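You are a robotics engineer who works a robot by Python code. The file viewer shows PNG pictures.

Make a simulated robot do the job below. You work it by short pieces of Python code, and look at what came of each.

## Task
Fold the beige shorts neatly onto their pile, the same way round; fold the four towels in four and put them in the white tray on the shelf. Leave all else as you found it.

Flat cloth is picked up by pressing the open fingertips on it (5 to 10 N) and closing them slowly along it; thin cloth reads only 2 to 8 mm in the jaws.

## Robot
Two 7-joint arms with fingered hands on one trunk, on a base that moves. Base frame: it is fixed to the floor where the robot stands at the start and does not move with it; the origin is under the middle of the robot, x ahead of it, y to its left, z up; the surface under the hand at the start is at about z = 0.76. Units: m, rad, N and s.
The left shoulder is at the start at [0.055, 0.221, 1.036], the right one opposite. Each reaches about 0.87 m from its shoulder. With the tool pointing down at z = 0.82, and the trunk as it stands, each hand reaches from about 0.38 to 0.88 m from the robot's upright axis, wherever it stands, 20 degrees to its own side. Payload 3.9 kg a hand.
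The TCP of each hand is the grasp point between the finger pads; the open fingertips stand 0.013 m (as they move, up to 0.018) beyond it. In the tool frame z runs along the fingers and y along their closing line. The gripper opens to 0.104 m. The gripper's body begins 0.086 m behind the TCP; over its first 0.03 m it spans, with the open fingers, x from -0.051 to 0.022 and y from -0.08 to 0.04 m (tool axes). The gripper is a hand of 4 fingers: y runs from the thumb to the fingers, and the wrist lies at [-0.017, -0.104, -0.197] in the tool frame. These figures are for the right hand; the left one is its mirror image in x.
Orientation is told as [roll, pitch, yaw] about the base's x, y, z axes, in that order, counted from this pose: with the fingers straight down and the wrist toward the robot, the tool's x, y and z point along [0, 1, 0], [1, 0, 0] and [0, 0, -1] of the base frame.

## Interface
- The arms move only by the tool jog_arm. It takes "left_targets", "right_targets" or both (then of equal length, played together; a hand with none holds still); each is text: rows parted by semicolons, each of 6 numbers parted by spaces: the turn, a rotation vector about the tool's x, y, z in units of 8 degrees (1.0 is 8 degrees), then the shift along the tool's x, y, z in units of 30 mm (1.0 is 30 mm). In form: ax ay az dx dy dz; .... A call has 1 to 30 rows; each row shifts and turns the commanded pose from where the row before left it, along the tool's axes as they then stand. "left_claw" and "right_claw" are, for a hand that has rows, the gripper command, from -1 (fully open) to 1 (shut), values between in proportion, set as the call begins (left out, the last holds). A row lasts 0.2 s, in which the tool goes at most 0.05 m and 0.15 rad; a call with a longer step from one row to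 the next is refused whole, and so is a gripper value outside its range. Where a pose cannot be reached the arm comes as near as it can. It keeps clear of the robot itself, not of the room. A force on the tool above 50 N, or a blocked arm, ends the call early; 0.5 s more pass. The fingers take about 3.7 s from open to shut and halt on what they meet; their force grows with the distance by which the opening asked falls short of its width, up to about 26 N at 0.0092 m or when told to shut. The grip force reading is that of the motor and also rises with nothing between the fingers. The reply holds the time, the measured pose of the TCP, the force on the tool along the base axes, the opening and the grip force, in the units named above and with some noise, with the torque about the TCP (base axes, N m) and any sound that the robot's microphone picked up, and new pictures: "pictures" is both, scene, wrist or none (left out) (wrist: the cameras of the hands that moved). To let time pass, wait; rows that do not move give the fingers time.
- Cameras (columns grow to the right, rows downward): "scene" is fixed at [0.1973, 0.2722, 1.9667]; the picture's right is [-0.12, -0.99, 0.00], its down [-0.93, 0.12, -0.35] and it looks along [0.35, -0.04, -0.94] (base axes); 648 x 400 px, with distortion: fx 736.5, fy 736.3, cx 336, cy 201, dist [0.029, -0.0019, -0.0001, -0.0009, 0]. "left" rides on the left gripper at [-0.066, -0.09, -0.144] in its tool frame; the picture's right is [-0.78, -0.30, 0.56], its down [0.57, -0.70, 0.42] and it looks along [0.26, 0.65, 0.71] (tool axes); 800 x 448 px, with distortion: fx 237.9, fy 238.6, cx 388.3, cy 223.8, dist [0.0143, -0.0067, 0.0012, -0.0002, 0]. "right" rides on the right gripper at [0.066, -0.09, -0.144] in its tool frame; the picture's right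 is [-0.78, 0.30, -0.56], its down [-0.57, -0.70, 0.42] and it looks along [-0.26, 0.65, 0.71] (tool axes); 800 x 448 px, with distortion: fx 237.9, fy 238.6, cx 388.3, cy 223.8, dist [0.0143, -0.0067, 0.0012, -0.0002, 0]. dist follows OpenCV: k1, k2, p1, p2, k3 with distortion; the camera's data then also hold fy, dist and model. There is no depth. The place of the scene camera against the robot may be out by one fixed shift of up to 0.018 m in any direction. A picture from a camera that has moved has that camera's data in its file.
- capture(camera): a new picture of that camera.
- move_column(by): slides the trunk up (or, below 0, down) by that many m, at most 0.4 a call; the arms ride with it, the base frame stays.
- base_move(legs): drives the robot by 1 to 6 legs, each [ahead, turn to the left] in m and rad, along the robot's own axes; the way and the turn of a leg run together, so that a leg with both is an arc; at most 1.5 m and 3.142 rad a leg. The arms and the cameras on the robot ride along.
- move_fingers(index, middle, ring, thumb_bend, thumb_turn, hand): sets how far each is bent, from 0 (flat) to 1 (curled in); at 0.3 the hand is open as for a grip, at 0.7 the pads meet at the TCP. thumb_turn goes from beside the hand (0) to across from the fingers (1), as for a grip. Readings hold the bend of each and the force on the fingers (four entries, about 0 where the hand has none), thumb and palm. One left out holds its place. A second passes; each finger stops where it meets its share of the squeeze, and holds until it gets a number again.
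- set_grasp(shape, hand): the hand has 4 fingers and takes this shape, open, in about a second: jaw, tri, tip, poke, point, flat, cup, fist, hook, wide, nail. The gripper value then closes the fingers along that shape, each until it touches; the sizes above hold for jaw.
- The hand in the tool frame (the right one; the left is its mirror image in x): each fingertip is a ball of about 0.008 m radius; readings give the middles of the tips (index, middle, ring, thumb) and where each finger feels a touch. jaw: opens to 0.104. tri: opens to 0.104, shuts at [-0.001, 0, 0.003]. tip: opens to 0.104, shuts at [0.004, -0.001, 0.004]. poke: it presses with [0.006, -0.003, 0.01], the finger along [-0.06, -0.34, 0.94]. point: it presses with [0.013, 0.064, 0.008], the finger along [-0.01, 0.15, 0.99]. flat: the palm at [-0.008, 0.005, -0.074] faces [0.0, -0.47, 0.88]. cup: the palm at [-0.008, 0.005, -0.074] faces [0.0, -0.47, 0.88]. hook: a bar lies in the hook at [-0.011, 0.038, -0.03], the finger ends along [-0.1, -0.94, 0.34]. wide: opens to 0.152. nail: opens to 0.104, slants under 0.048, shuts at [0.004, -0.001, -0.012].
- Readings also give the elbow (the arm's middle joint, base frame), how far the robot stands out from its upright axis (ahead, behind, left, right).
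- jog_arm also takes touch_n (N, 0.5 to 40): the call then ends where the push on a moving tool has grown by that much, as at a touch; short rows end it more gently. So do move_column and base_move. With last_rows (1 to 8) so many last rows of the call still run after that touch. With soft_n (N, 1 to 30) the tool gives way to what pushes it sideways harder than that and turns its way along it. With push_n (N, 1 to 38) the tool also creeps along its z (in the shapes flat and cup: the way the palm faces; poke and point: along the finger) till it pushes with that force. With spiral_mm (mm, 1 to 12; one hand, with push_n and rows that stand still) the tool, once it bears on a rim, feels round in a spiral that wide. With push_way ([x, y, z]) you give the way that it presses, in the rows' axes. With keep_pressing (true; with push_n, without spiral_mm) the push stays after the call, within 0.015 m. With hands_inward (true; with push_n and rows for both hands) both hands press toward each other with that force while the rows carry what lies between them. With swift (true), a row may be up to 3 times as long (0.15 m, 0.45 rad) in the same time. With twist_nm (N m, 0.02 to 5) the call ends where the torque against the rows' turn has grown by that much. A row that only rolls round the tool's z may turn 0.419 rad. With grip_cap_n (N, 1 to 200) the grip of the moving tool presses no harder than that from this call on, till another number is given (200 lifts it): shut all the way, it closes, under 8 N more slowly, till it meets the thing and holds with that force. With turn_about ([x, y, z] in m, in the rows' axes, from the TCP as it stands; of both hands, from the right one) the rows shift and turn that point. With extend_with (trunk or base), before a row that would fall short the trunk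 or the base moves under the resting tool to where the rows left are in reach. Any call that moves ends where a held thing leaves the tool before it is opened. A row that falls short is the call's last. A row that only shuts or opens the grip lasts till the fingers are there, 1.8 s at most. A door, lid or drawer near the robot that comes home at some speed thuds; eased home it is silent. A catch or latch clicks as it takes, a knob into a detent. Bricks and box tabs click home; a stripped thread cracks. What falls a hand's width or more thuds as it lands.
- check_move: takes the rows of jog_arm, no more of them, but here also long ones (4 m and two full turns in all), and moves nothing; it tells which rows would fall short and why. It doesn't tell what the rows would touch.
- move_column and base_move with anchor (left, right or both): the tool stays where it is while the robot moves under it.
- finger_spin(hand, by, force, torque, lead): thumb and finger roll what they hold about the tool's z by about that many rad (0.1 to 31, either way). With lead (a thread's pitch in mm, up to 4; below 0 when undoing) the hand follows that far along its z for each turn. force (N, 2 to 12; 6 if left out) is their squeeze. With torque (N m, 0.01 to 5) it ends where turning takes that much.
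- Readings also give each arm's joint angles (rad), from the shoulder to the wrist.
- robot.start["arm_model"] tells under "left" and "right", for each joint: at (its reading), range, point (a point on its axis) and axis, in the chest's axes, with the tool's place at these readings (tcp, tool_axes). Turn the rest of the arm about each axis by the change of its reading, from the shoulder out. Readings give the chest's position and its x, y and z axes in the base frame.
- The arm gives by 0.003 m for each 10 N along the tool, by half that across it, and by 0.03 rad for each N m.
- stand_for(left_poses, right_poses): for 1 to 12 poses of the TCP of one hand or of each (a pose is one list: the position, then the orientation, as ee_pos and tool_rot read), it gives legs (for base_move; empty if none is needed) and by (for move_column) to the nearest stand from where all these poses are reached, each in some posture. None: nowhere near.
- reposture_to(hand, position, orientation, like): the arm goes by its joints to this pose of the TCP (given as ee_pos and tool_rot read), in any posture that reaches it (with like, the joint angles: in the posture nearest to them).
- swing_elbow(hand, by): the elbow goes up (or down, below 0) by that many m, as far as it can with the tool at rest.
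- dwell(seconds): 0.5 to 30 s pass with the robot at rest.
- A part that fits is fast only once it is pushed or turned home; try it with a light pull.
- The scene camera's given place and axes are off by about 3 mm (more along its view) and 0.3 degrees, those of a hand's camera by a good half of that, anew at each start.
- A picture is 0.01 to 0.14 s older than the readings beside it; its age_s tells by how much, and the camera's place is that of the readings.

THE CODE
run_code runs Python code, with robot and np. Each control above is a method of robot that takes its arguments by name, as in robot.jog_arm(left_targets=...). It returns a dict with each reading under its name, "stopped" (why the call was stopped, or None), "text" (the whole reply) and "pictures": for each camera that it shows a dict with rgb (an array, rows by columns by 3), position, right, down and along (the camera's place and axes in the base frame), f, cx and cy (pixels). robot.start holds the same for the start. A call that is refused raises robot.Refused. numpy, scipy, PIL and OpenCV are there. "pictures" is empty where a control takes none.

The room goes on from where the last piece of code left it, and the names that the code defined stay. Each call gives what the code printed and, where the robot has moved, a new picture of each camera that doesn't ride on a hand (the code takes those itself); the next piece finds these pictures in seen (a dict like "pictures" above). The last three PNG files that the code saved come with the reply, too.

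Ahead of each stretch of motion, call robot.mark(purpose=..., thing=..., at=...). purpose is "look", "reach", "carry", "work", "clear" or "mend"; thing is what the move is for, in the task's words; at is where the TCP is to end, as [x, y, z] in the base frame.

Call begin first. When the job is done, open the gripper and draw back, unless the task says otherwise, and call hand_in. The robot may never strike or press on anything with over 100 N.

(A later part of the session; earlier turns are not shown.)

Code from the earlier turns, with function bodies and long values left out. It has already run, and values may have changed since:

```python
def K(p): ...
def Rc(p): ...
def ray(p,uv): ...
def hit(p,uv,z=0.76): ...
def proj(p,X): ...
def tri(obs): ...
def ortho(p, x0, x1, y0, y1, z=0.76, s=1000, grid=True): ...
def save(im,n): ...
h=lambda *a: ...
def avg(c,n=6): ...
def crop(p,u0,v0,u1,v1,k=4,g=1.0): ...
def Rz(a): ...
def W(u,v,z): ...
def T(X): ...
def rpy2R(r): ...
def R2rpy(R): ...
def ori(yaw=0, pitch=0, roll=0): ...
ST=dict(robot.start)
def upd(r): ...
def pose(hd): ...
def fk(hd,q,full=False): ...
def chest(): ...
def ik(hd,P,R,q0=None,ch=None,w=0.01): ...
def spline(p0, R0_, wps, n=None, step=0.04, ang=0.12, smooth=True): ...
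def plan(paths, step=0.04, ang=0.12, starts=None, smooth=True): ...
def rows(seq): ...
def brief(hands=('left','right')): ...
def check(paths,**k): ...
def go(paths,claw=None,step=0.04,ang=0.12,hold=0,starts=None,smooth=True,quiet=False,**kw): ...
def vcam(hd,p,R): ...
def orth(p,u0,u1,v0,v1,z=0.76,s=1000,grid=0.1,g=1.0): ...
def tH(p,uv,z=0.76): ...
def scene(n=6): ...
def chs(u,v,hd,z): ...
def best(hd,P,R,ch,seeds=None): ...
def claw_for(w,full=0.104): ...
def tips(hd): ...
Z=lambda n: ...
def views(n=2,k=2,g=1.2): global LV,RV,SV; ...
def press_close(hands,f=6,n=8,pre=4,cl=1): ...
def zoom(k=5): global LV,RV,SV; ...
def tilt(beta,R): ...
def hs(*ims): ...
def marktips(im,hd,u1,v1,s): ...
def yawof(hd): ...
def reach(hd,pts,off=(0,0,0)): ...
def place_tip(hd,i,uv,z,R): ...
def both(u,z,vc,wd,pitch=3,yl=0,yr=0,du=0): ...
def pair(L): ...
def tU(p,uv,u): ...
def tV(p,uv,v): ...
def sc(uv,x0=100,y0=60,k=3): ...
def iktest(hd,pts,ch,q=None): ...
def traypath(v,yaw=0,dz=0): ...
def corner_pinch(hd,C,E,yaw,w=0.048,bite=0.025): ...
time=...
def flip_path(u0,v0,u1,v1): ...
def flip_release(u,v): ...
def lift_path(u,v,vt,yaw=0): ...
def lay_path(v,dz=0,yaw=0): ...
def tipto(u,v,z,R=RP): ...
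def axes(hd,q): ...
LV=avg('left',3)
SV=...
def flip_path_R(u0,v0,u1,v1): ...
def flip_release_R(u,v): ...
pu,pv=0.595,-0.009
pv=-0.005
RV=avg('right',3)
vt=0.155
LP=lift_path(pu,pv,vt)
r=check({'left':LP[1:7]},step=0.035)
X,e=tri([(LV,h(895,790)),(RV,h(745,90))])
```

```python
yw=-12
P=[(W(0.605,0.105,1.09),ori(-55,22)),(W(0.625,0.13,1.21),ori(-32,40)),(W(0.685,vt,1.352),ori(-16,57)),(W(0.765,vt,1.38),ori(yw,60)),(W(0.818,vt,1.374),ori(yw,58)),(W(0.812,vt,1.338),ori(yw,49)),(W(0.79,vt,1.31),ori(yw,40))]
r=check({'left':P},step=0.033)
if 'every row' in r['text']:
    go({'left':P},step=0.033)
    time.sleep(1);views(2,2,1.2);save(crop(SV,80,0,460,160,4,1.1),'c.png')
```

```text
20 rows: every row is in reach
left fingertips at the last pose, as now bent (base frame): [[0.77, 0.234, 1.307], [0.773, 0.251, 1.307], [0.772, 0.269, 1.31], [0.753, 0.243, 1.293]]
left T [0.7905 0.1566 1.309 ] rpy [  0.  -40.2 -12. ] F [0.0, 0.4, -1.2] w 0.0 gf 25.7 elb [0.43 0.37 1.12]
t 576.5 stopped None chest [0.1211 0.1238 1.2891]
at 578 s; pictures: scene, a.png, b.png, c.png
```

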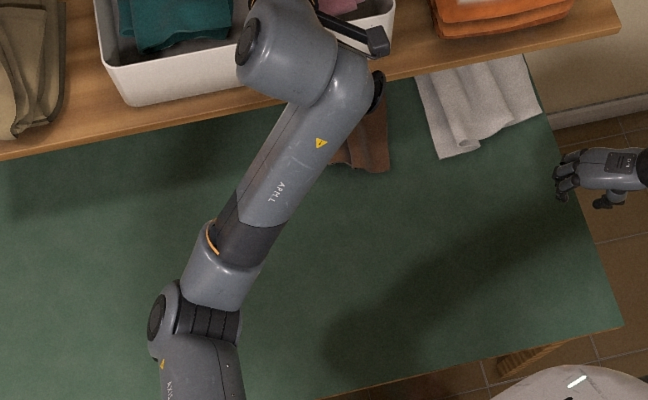

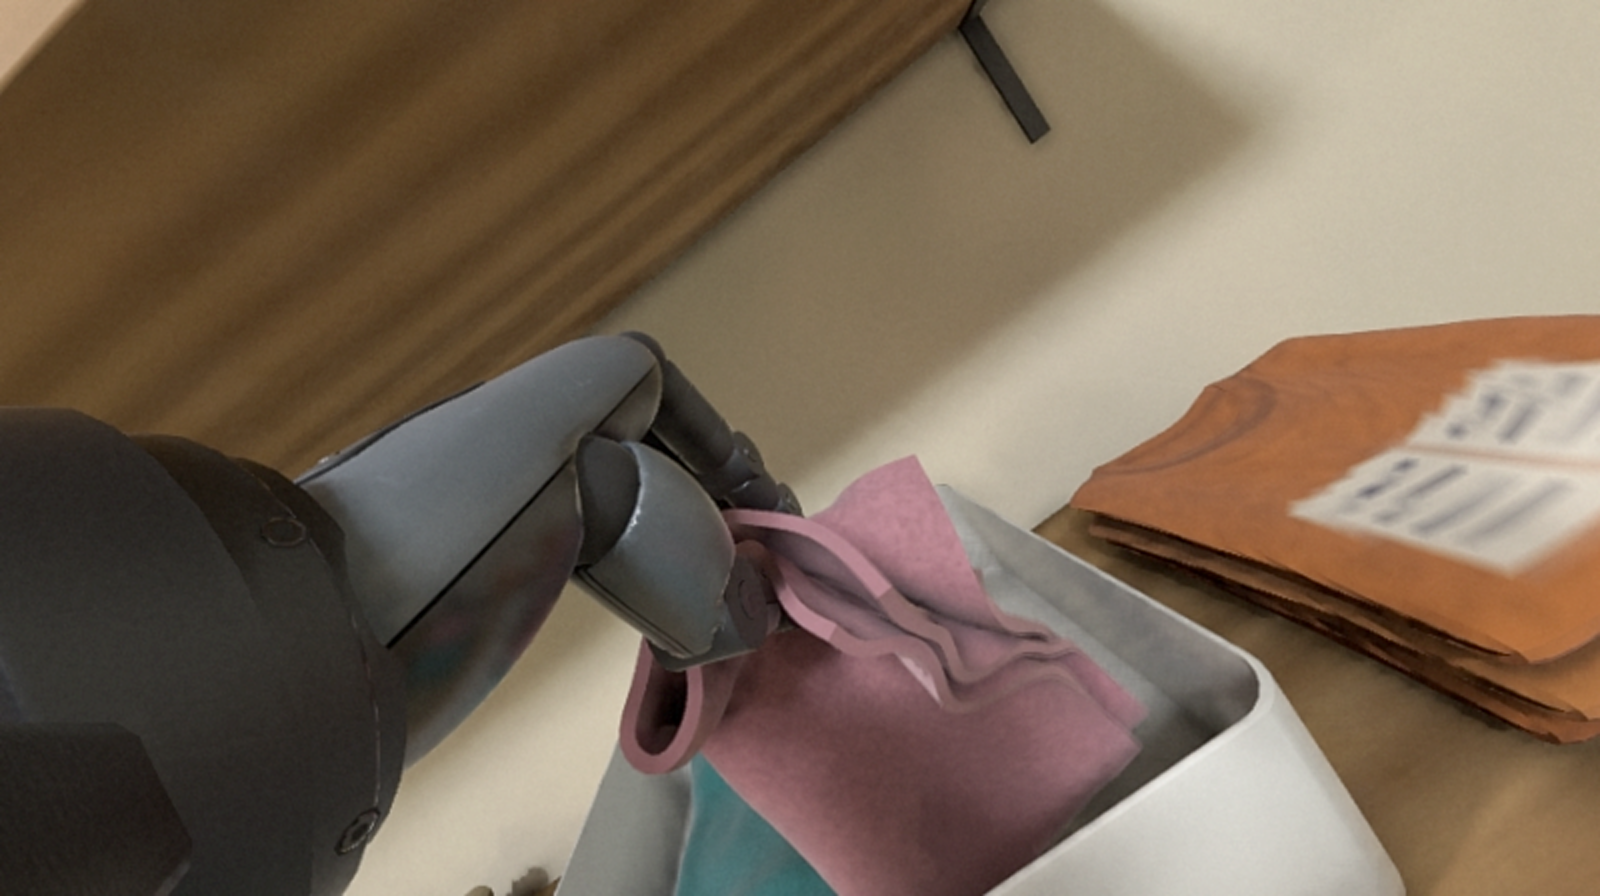

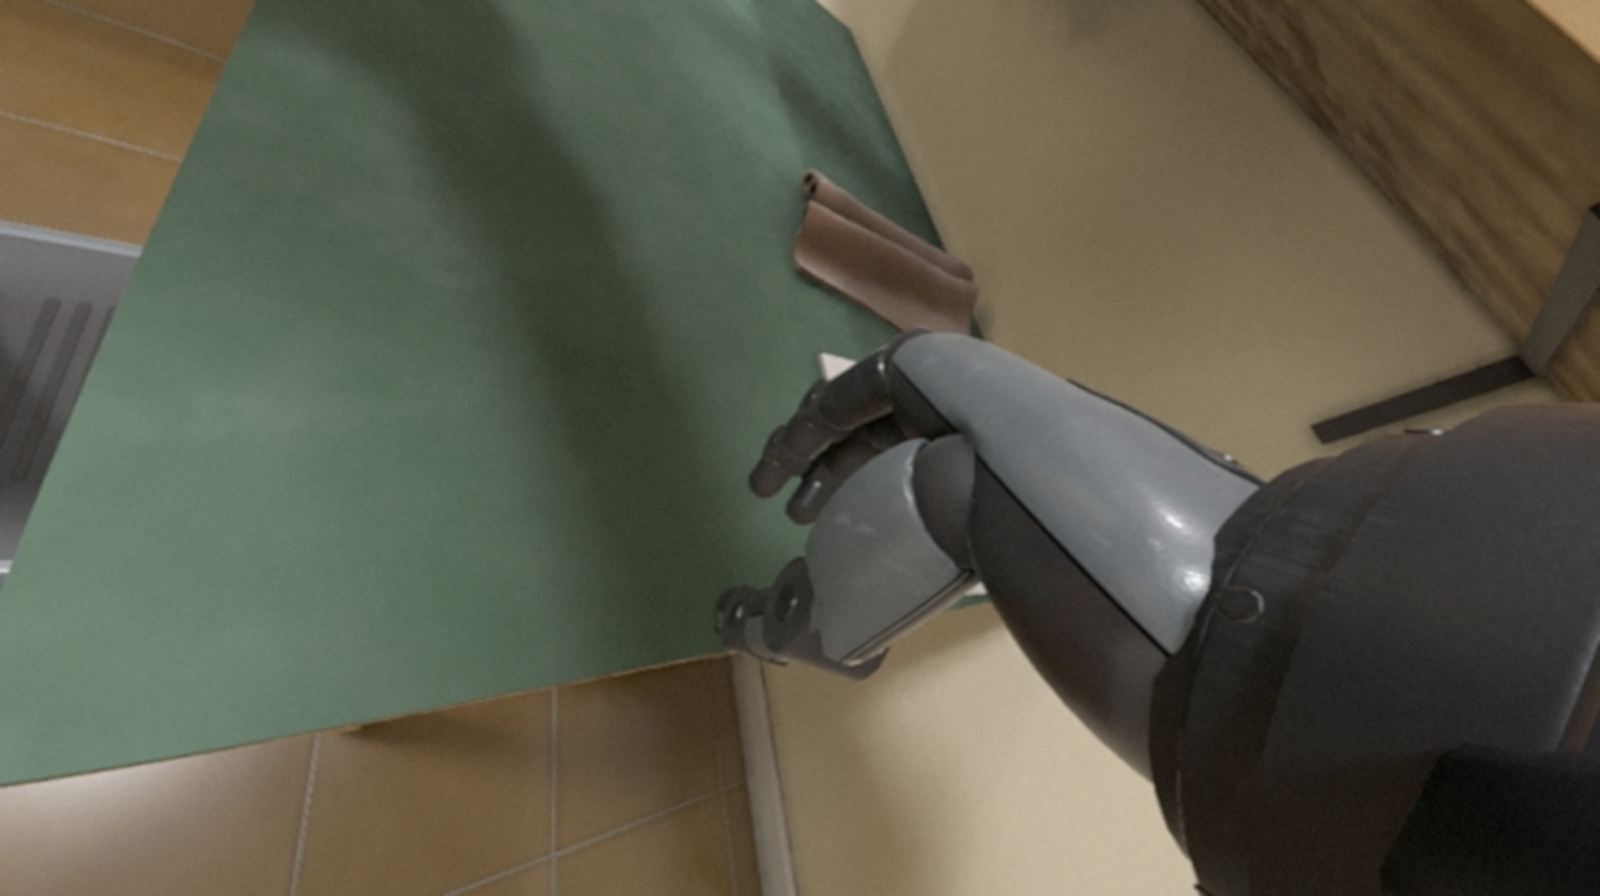

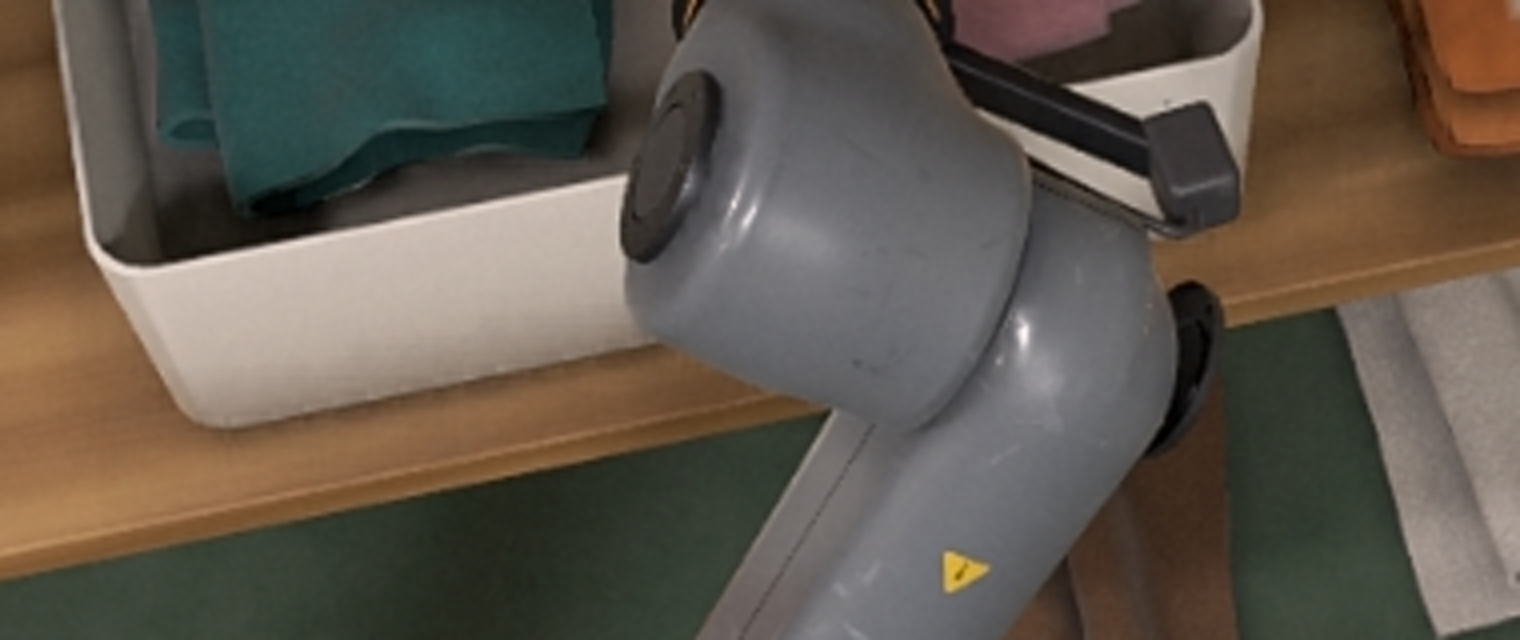

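```python
X,e=tri([(LV,h(1140,745)),(SV,sc((1108,30),80,0,4))]);print(T(X).round(3),np.round(e,3))
z=T(X)[2];print(tH(LV,h(1050,845),z).round(3),tH(SV,sc((1020,62),80,0,4),z).round(3))
```

```text
[0.817 0.09  1.121] [0.001 0.001]
[0.803 0.152 1.121] [0.812 0.121 1.121]
at 578 s; pictures: none, as the robot has not moved
```

```python
P=[(W(0.772,vt,1.295),ori(-19,36)),(W(0.785,vt,1.27),ori(-18,31)),(W(0.835,vt,1.243),ori(-12,27)),(W(0.888,vt,1.203),ori(-7,23)),(W(0.928,vt,1.165),ori(-3,21)),(W(0.952,vt,1.14),ori(0,20))]
r=check({'left':P},step=0.018)
if 'every row' in r['text']:
    go({'left':P},step=0.018)
    views(2,2,1.2);save(crop(SV,80,0,460,160,4,1.1),'c.png')
```

```text
15 rows: every row is in reach
left fingertips at the last pose, as now bent (base frame): [[0.929, 0.249, 1.137], [0.933, 0.267, 1.136], [0.927, 0.285, 1.14], [0.909, 0.261, 1.131]]
left T [0.9513 0.1546 1.1398] rpy [ -0.  -19.9  -0.3] F [-0.4, 0.4, -0.4] w 0.0 gf 26.0 elb [0.48 0.32 1.21]
t 583.2 stopped None chest [0.1211 0.1238 1.2889]
at 583 s; pictures: scene, a.png, b.png, c.png
```

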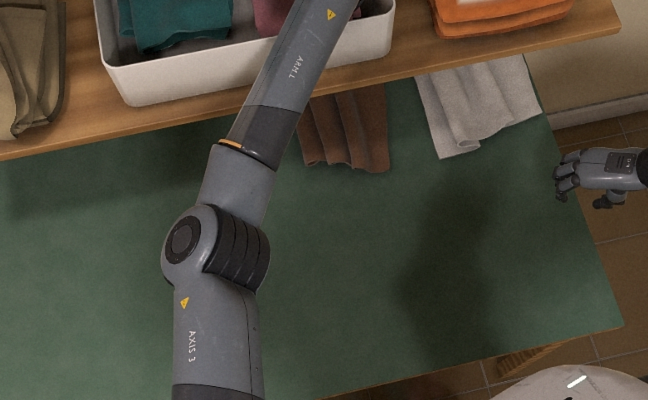

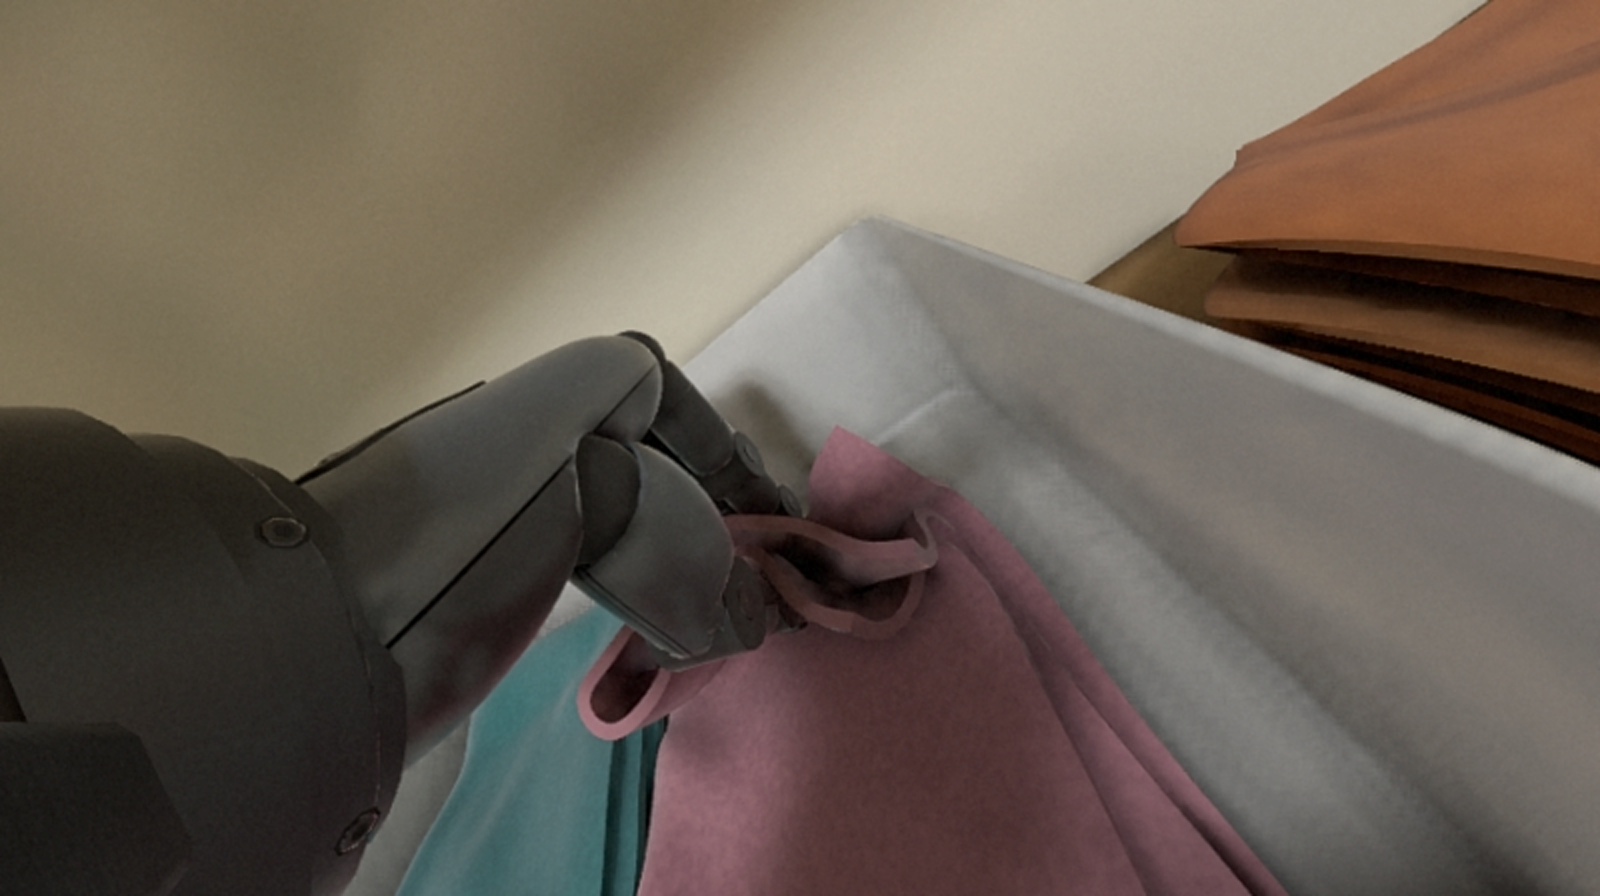

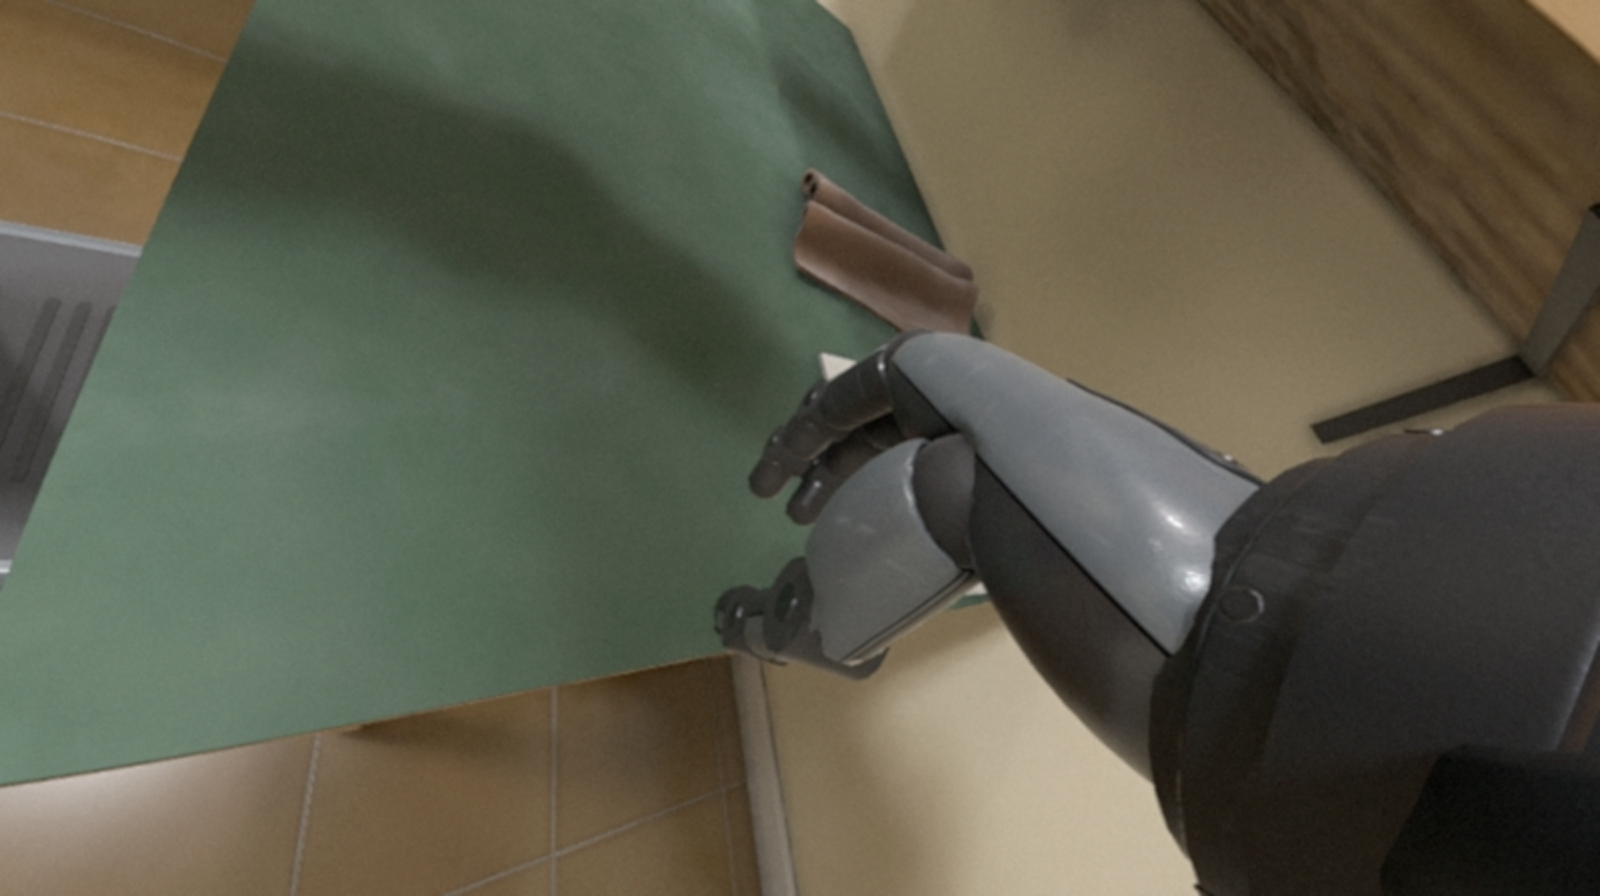

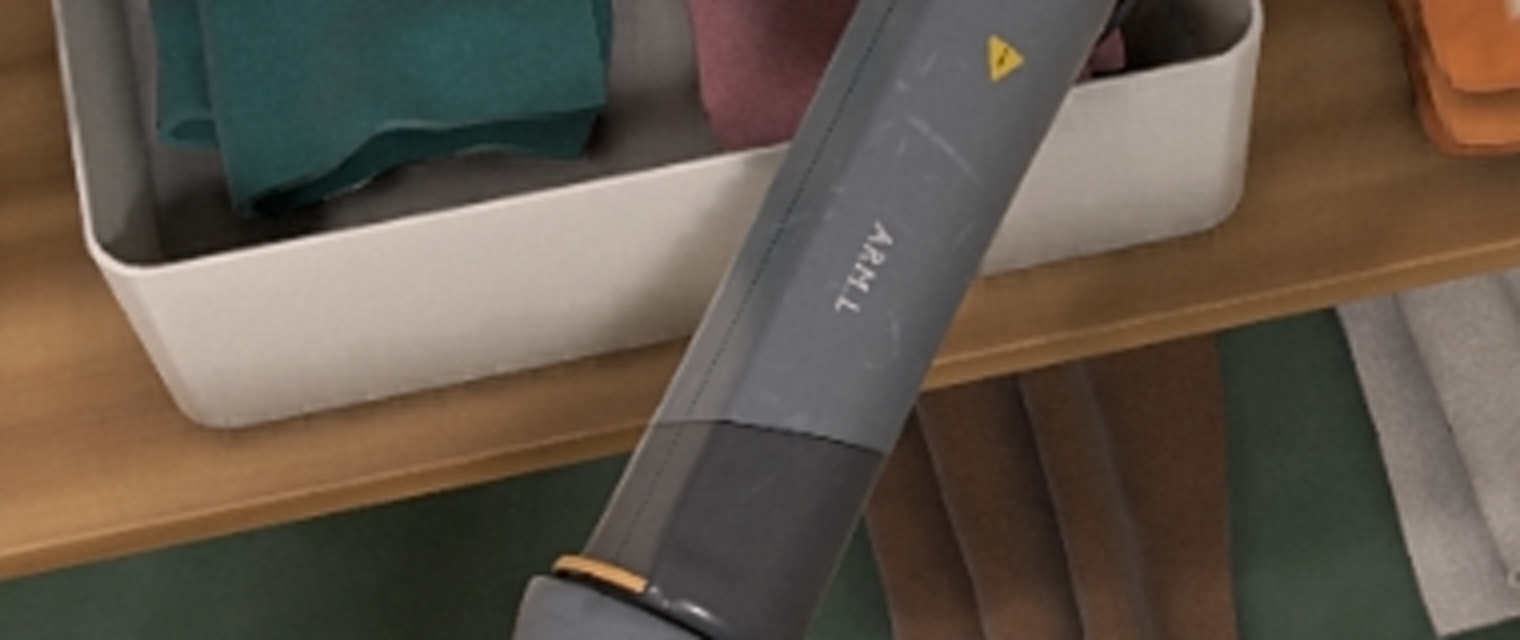

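```python
robot.mark(purpose='clear',thing='pink towel',at=list(W(0.968,vt,1.14)))
for pt in (10,13,16):
    r=check({'left':[(W(0.955,vt,1.136),ori(0,pt+2)),(W(0.968,vt,1.136),ori(0,pt))]},step=0.01)
    if 'every row' in r['text']: break
go({'left':[(W(0.955,vt,1.136),ori(0,pt+2))]},step=0.01,quiet=True)
go({'left':[(W(0.968,vt,1.136),ori(0,pt))]},step=0.002,claw={'left':claw_for(0.04)})
LV=avg('left',3);save(crop(LV,0,0,800,448,2,1.4),'a.png')
```

```text
3 rows: left hand would fall short: row 3 (row 3: the arm is stretched; short by 0.006 m and 0.017 rad; no clear posture reaches the last pose from here; it does with the base 0.1 m ahead and 0.0 to the left; it does with the tool turned by [0.052, -0.524, 0.0] rad about the base axes; with extend_with the robot looks for a place from which the rows are in reach)
left fingertips at the last pose, as now bent (base frame): [[0.945, 0.251, 1.134], [0.948, 0.269, 1.132], [0.943, 0.287, 1.136], [0.924, 0.263, 1.131]]
3 rows: every row is in reach
left fingertips at the last pose, as now bent (base frame): [[0.945, 0.251, 1.134], [0.948, 0.269, 1.132], [0.943, 0.287, 1.136], [0.925, 0.263, 1.13]]
left T [0.9674 0.1544 1.1361] rpy [ -0.1 -13.   -0. ] F [-0.4, 0.7, -0.5] w 0.0383 gf 5.1 elb [0.48 0.26 1.28]
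t 586.0 stopped None chest [0.1211 0.1228 1.289 ]
at 586 s; pictures: scene, a.png
```

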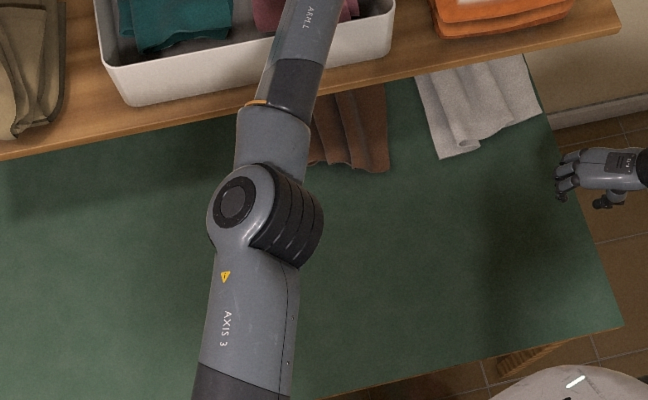

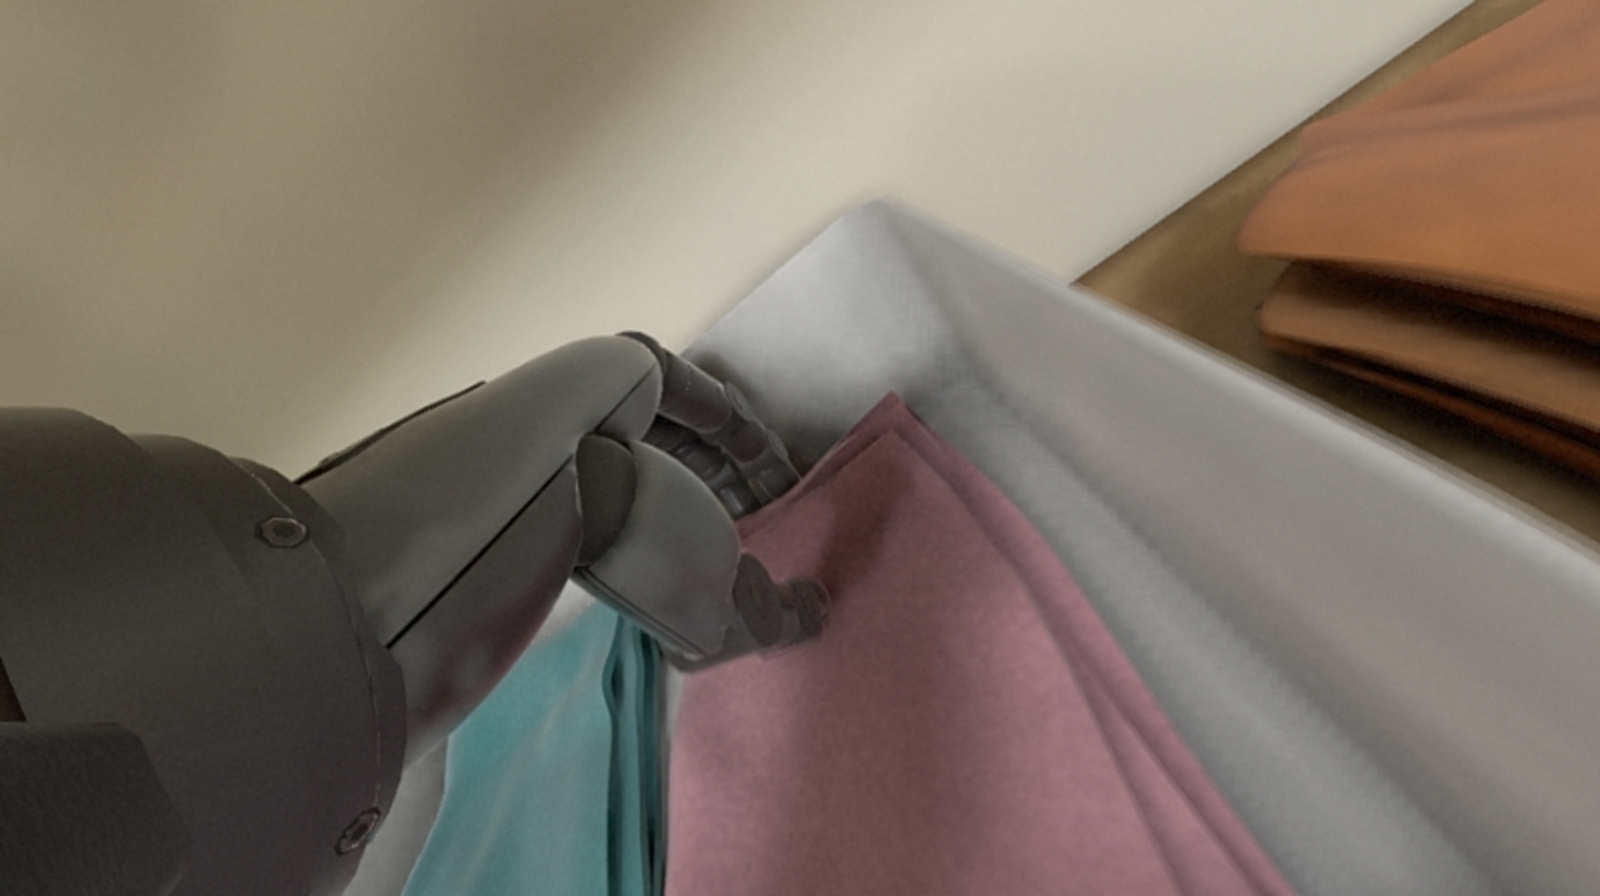

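```python
go({'left':[(W(0.971,vt,1.142),ori(0,15))]},step=0.002,claw={'left':claw_for(0.054)},quiet=True)
robot.mark(purpose='clear',thing='pink towel',at=list(W(0.87,vt+0.02,1.26)))
P=[(W(0.972,vt,1.175),ori(0,19)),(W(0.94,vt+0.005,1.225),ori(0,22)),(W(0.87,vt+0.02,1.26),ori(0,24))]
r=check({'left':P},step=0.018)
if 'every row' in r['text']:
    go({'left':P},step=0.018)
    LV=avg('left',4);save(crop(LV,0,0,800,448,2,1.3),'a.png');save(orth(LV,0.74,1.05,0.03,0.44,1.118,2400,0.05,1.4),'b.png')
```

```text
10 rows: every row is in reach
left fingertips at the last pose, as now bent (base frame): [[0.879, 0.261, 1.27], [0.877, 0.282, 1.27], [0.874, 0.304, 1.273], [0.815, 0.264, 1.243]]
left T [0.87   0.1751 1.26  ] rpy [ -0.1 -24.1   0.2] F [0.0, 0.6, -0.5] w 0.0522 gf 0.1 elb [0.48 0.38 1.2 ]
t 590.5 stopped None chest [0.1211 0.1239 1.2888]
at 590 s; pictures: scene, a.png, b.png
```

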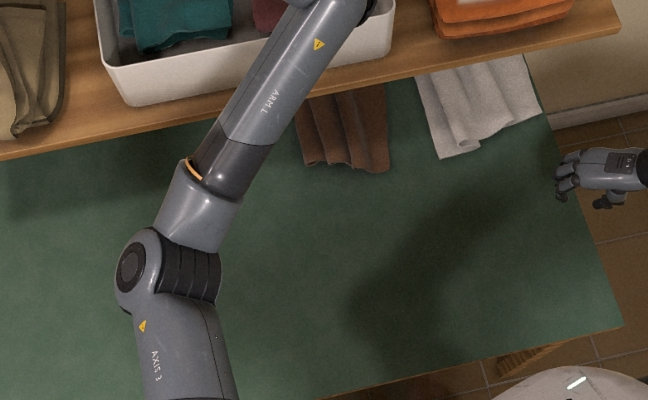

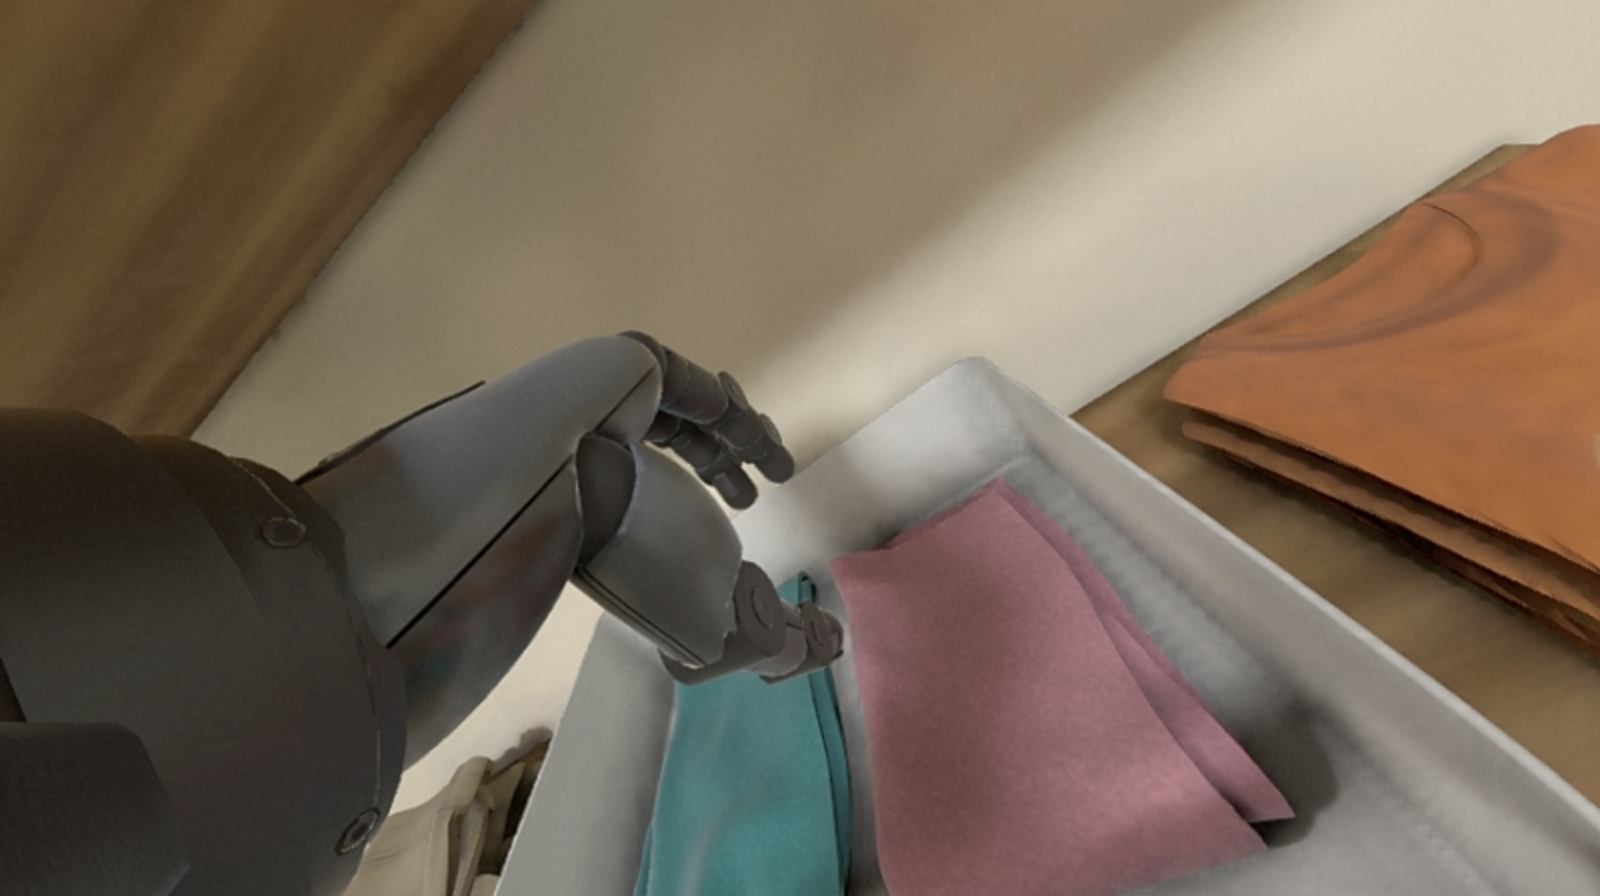

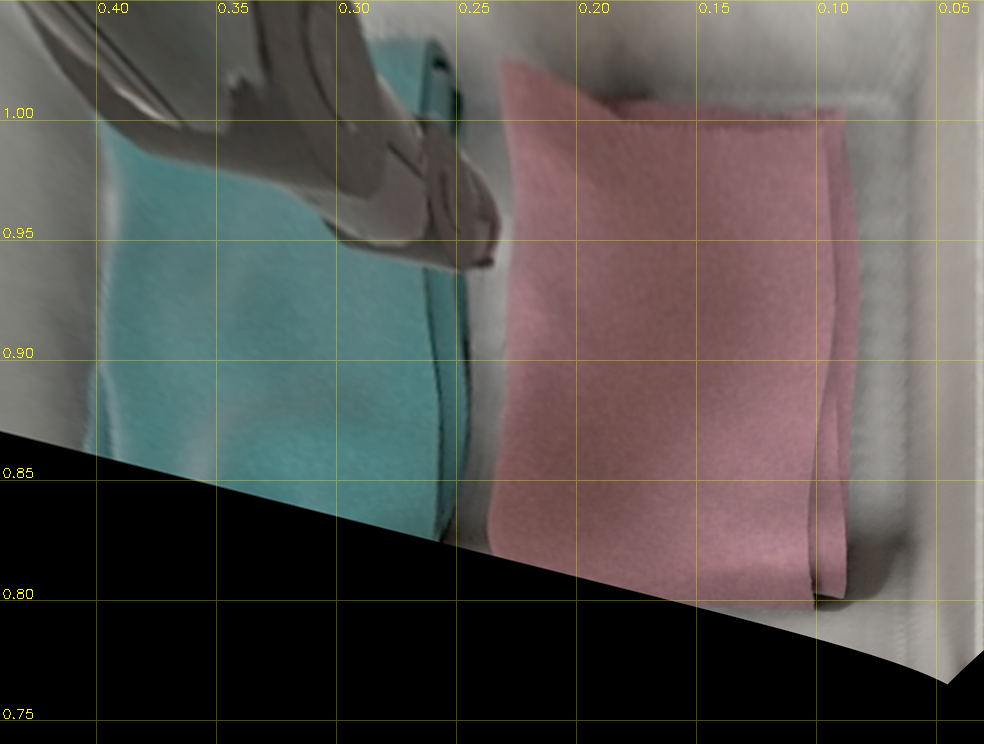

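```python
out=[(W(0.72,0.20,1.275),ori(-5,30)),(W(0.62,0.18,1.16),ori(-12,12)),(W(0.61,0.08,0.95),ori(-10,4))]
for yw in (0,-10,-20):
    print('yaw',yw);r=check({'left':out+[(W(0.70,-0.045,0.83),ori(yw,3)),(W(0.738,-0.066,0.775),ori(yw,3))],'right':[(W(0.60,-0.31,0.85),ori(20,3))]*5},step=0.045,ang=0.14)
print(ST['trunk travel left (down, up)'])
SV=scene(4);save(orth(SV,0.62,0.95,-0.32,0.25,0.765,2400,0.05,1.2),'c.png')
```

```text
yaw 0
21 rows: left hand would fall short: row 20, 21 (row 20: the arm would meet the robot's body; short by 0.005 m and 0.0 rad; the last pose is in reach with the trunk moved by -0.2 m; with extend_with the robot looks for a place from which the rows are in reach)
left fingertips at the last pose, as now bent (base frame): [[0.775, 0.008, 0.773], [0.773, 0.029, 0.773], [0.771, 0.051, 0.776], [0.704, 0.011, 0.77]]
right fingertips at the last pose, as now bent (base frame): [[0.649, -0.224, 0.847], [0.658, -0.242, 0.848], [0.667, -0.261, 0.851], [0.605, -0.255, 0.846]]
yaw -10
21 rows: left hand would fall short: row 21 (row 21: the arm would meet the robot's body; short by 0.031 m and 0.0 rad; the last pose is in reach with the trunk moved by -0.15 m; with extend_with the robot looks for a place from which the rows are in reach)
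left fingertips at the last pose, as now bent (base frame): [[0.773, 0.002, 0.773], [0.775, 0.023, 0.773], [0.777, 0.045, 0.776], [0.704, 0.017, 0.77]]
right fingertips at the last pose, as now bent (base frame): [[0.649, -0.224, 0.847], [0.658, -0.242, 0.848], [0.667, -0.261, 0.851], [0.605, -0.255, 0.846]]
yaw -20
21 rows: left hand would fall short: row 21 (row 21: the arm would meet the robot's body; short by 0.023 m and 0.0 rad; the last pose is in reach with the trunk moved by -0.15 m; with extend_with the robot looks for a place from which the rows are in reach)
left fingertips at the last pose, as now bent (base frame): [[0.771, -0.004, 0.772], [0.776, 0.017, 0.772], [0.782, 0.038, 0.776], [0.705, 0.023, 0.77]]
right fingertips at the last pose, as now bent (base frame): [[0.649, -0.224, 0.847], [0.658, -0.242, 0.848], [0.667, -0.261, 0.851], [0.605, -0.255, 0.846]]
[-0.742, 0.198]
at 590 s; pictures: scene, c.png
```

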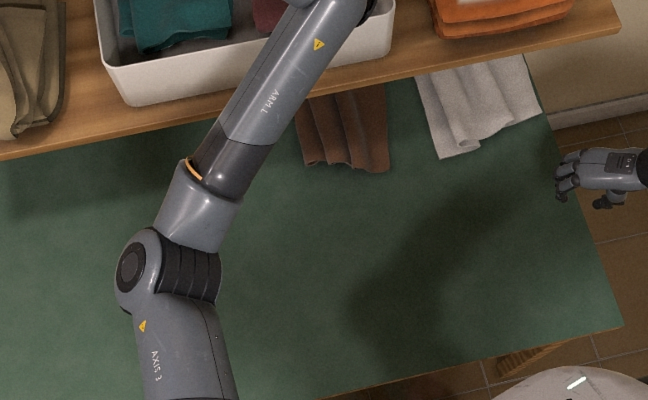

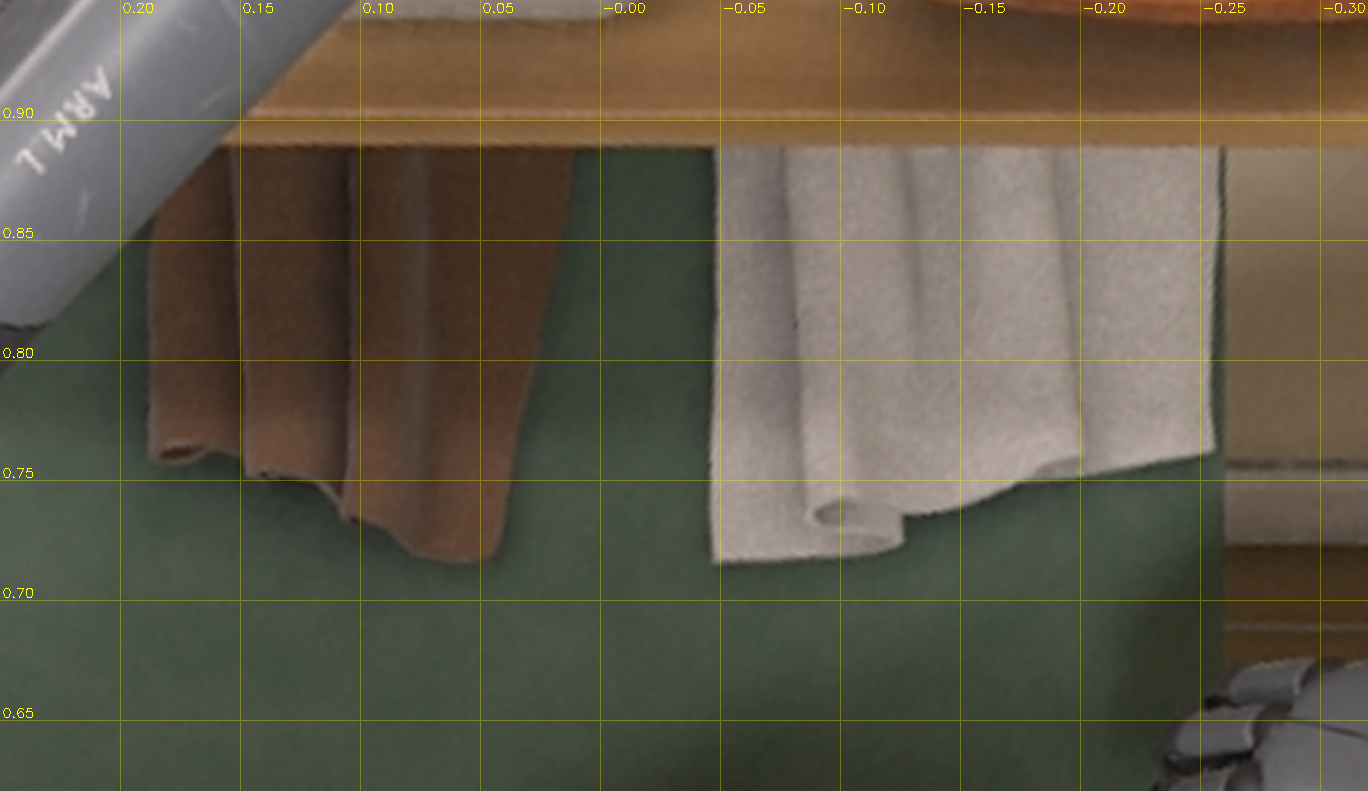

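```python
robot.mark(purpose='reach',thing='white towel',at=list(W(0.738,-0.066,0.775)))
P={'left':[(W(0.73,0.17,1.275),ori(-3,28)),(W(0.635,0.12,1.19),ori(-5,14)),(W(0.62,0.06,1.09),ori(-5,5))],'right':[(W(0.58,-0.26,0.85),ori(42,1)),(W(0.61,-0.295,0.85),ori(28,2)),(W(0.63,-0.315,0.85),ori(18,3))]}
r=check(P,step=0.04)
if 'every row' in r['text']:
    go(P,step=0.04,claw={'left':claw_for(0.047),'right':claw_for(0.048)})
    r=upd(robot.move_column(by=-0.19,anchor='right'));brief(['left','right'])
    r=check({'left':[(W(0.70,-0.035,0.83),ori(0,3)),(W(0.738,-0.066,0.775),ori(0,3))]},step=0.03)
    views(3,2,1.2)
```

```text
10 rows: every row is in reach
left fingertips at the last pose, as now bent (base frame): [[0.643, 0.118, 1.089], [0.643, 0.139, 1.089], [0.643, 0.161, 1.092], [0.573, 0.126, 1.084]]
right fingertips at the last pose, as now bent (base frame): [[0.68, -0.226, 0.847], [0.688, -0.245, 0.848], [0.697, -0.264, 0.851], [0.635, -0.256, 0.845]]
left T [0.6191 0.0613 1.0896] rpy [ 0.1 -5.1 -5.2] F [-0.1, 0.4, -0.7] w 0.0476 gf 0.1 elb [0.41 0.37 1.09]
right T [ 0.6296 -0.3152  0.8495] rpy [-0.1 -2.7 18.1] F [0.8, -0.5, 0.5] w 0.0473 gf 0.0 elb [ 0.24 -0.38  1.25]
t 593.2 stopped None chest [0.1211 0.124  1.2883]
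left T [0.6195 0.0605 0.8997] rpy [ 0.1 -5.1 -5.3] F [-0.3, 0.2, -0.4] w 0.0476 gf 0.0 elb [0.41 0.37 0.9 ]
right T [ 0.6297 -0.3158  0.8498] rpy [-0.1 -2.8 18.1] F [0.7, -0.2, 0.1] w 0.0473 gf 0.1 elb [ 0.22 -0.36  1.22]
t 596.6 stopped None chest [0.1213 0.1236 1.0999]
8 rows: every row is in reach
left fingertips at the last pose, as now bent (base frame): [[0.772, 0.008, 0.773], [0.77, 0.029, 0.773], [0.769, 0.05, 0.776], [0.708, 0.011, 0.771]]
at 597 s; pictures: scene, a.png, b.png
```

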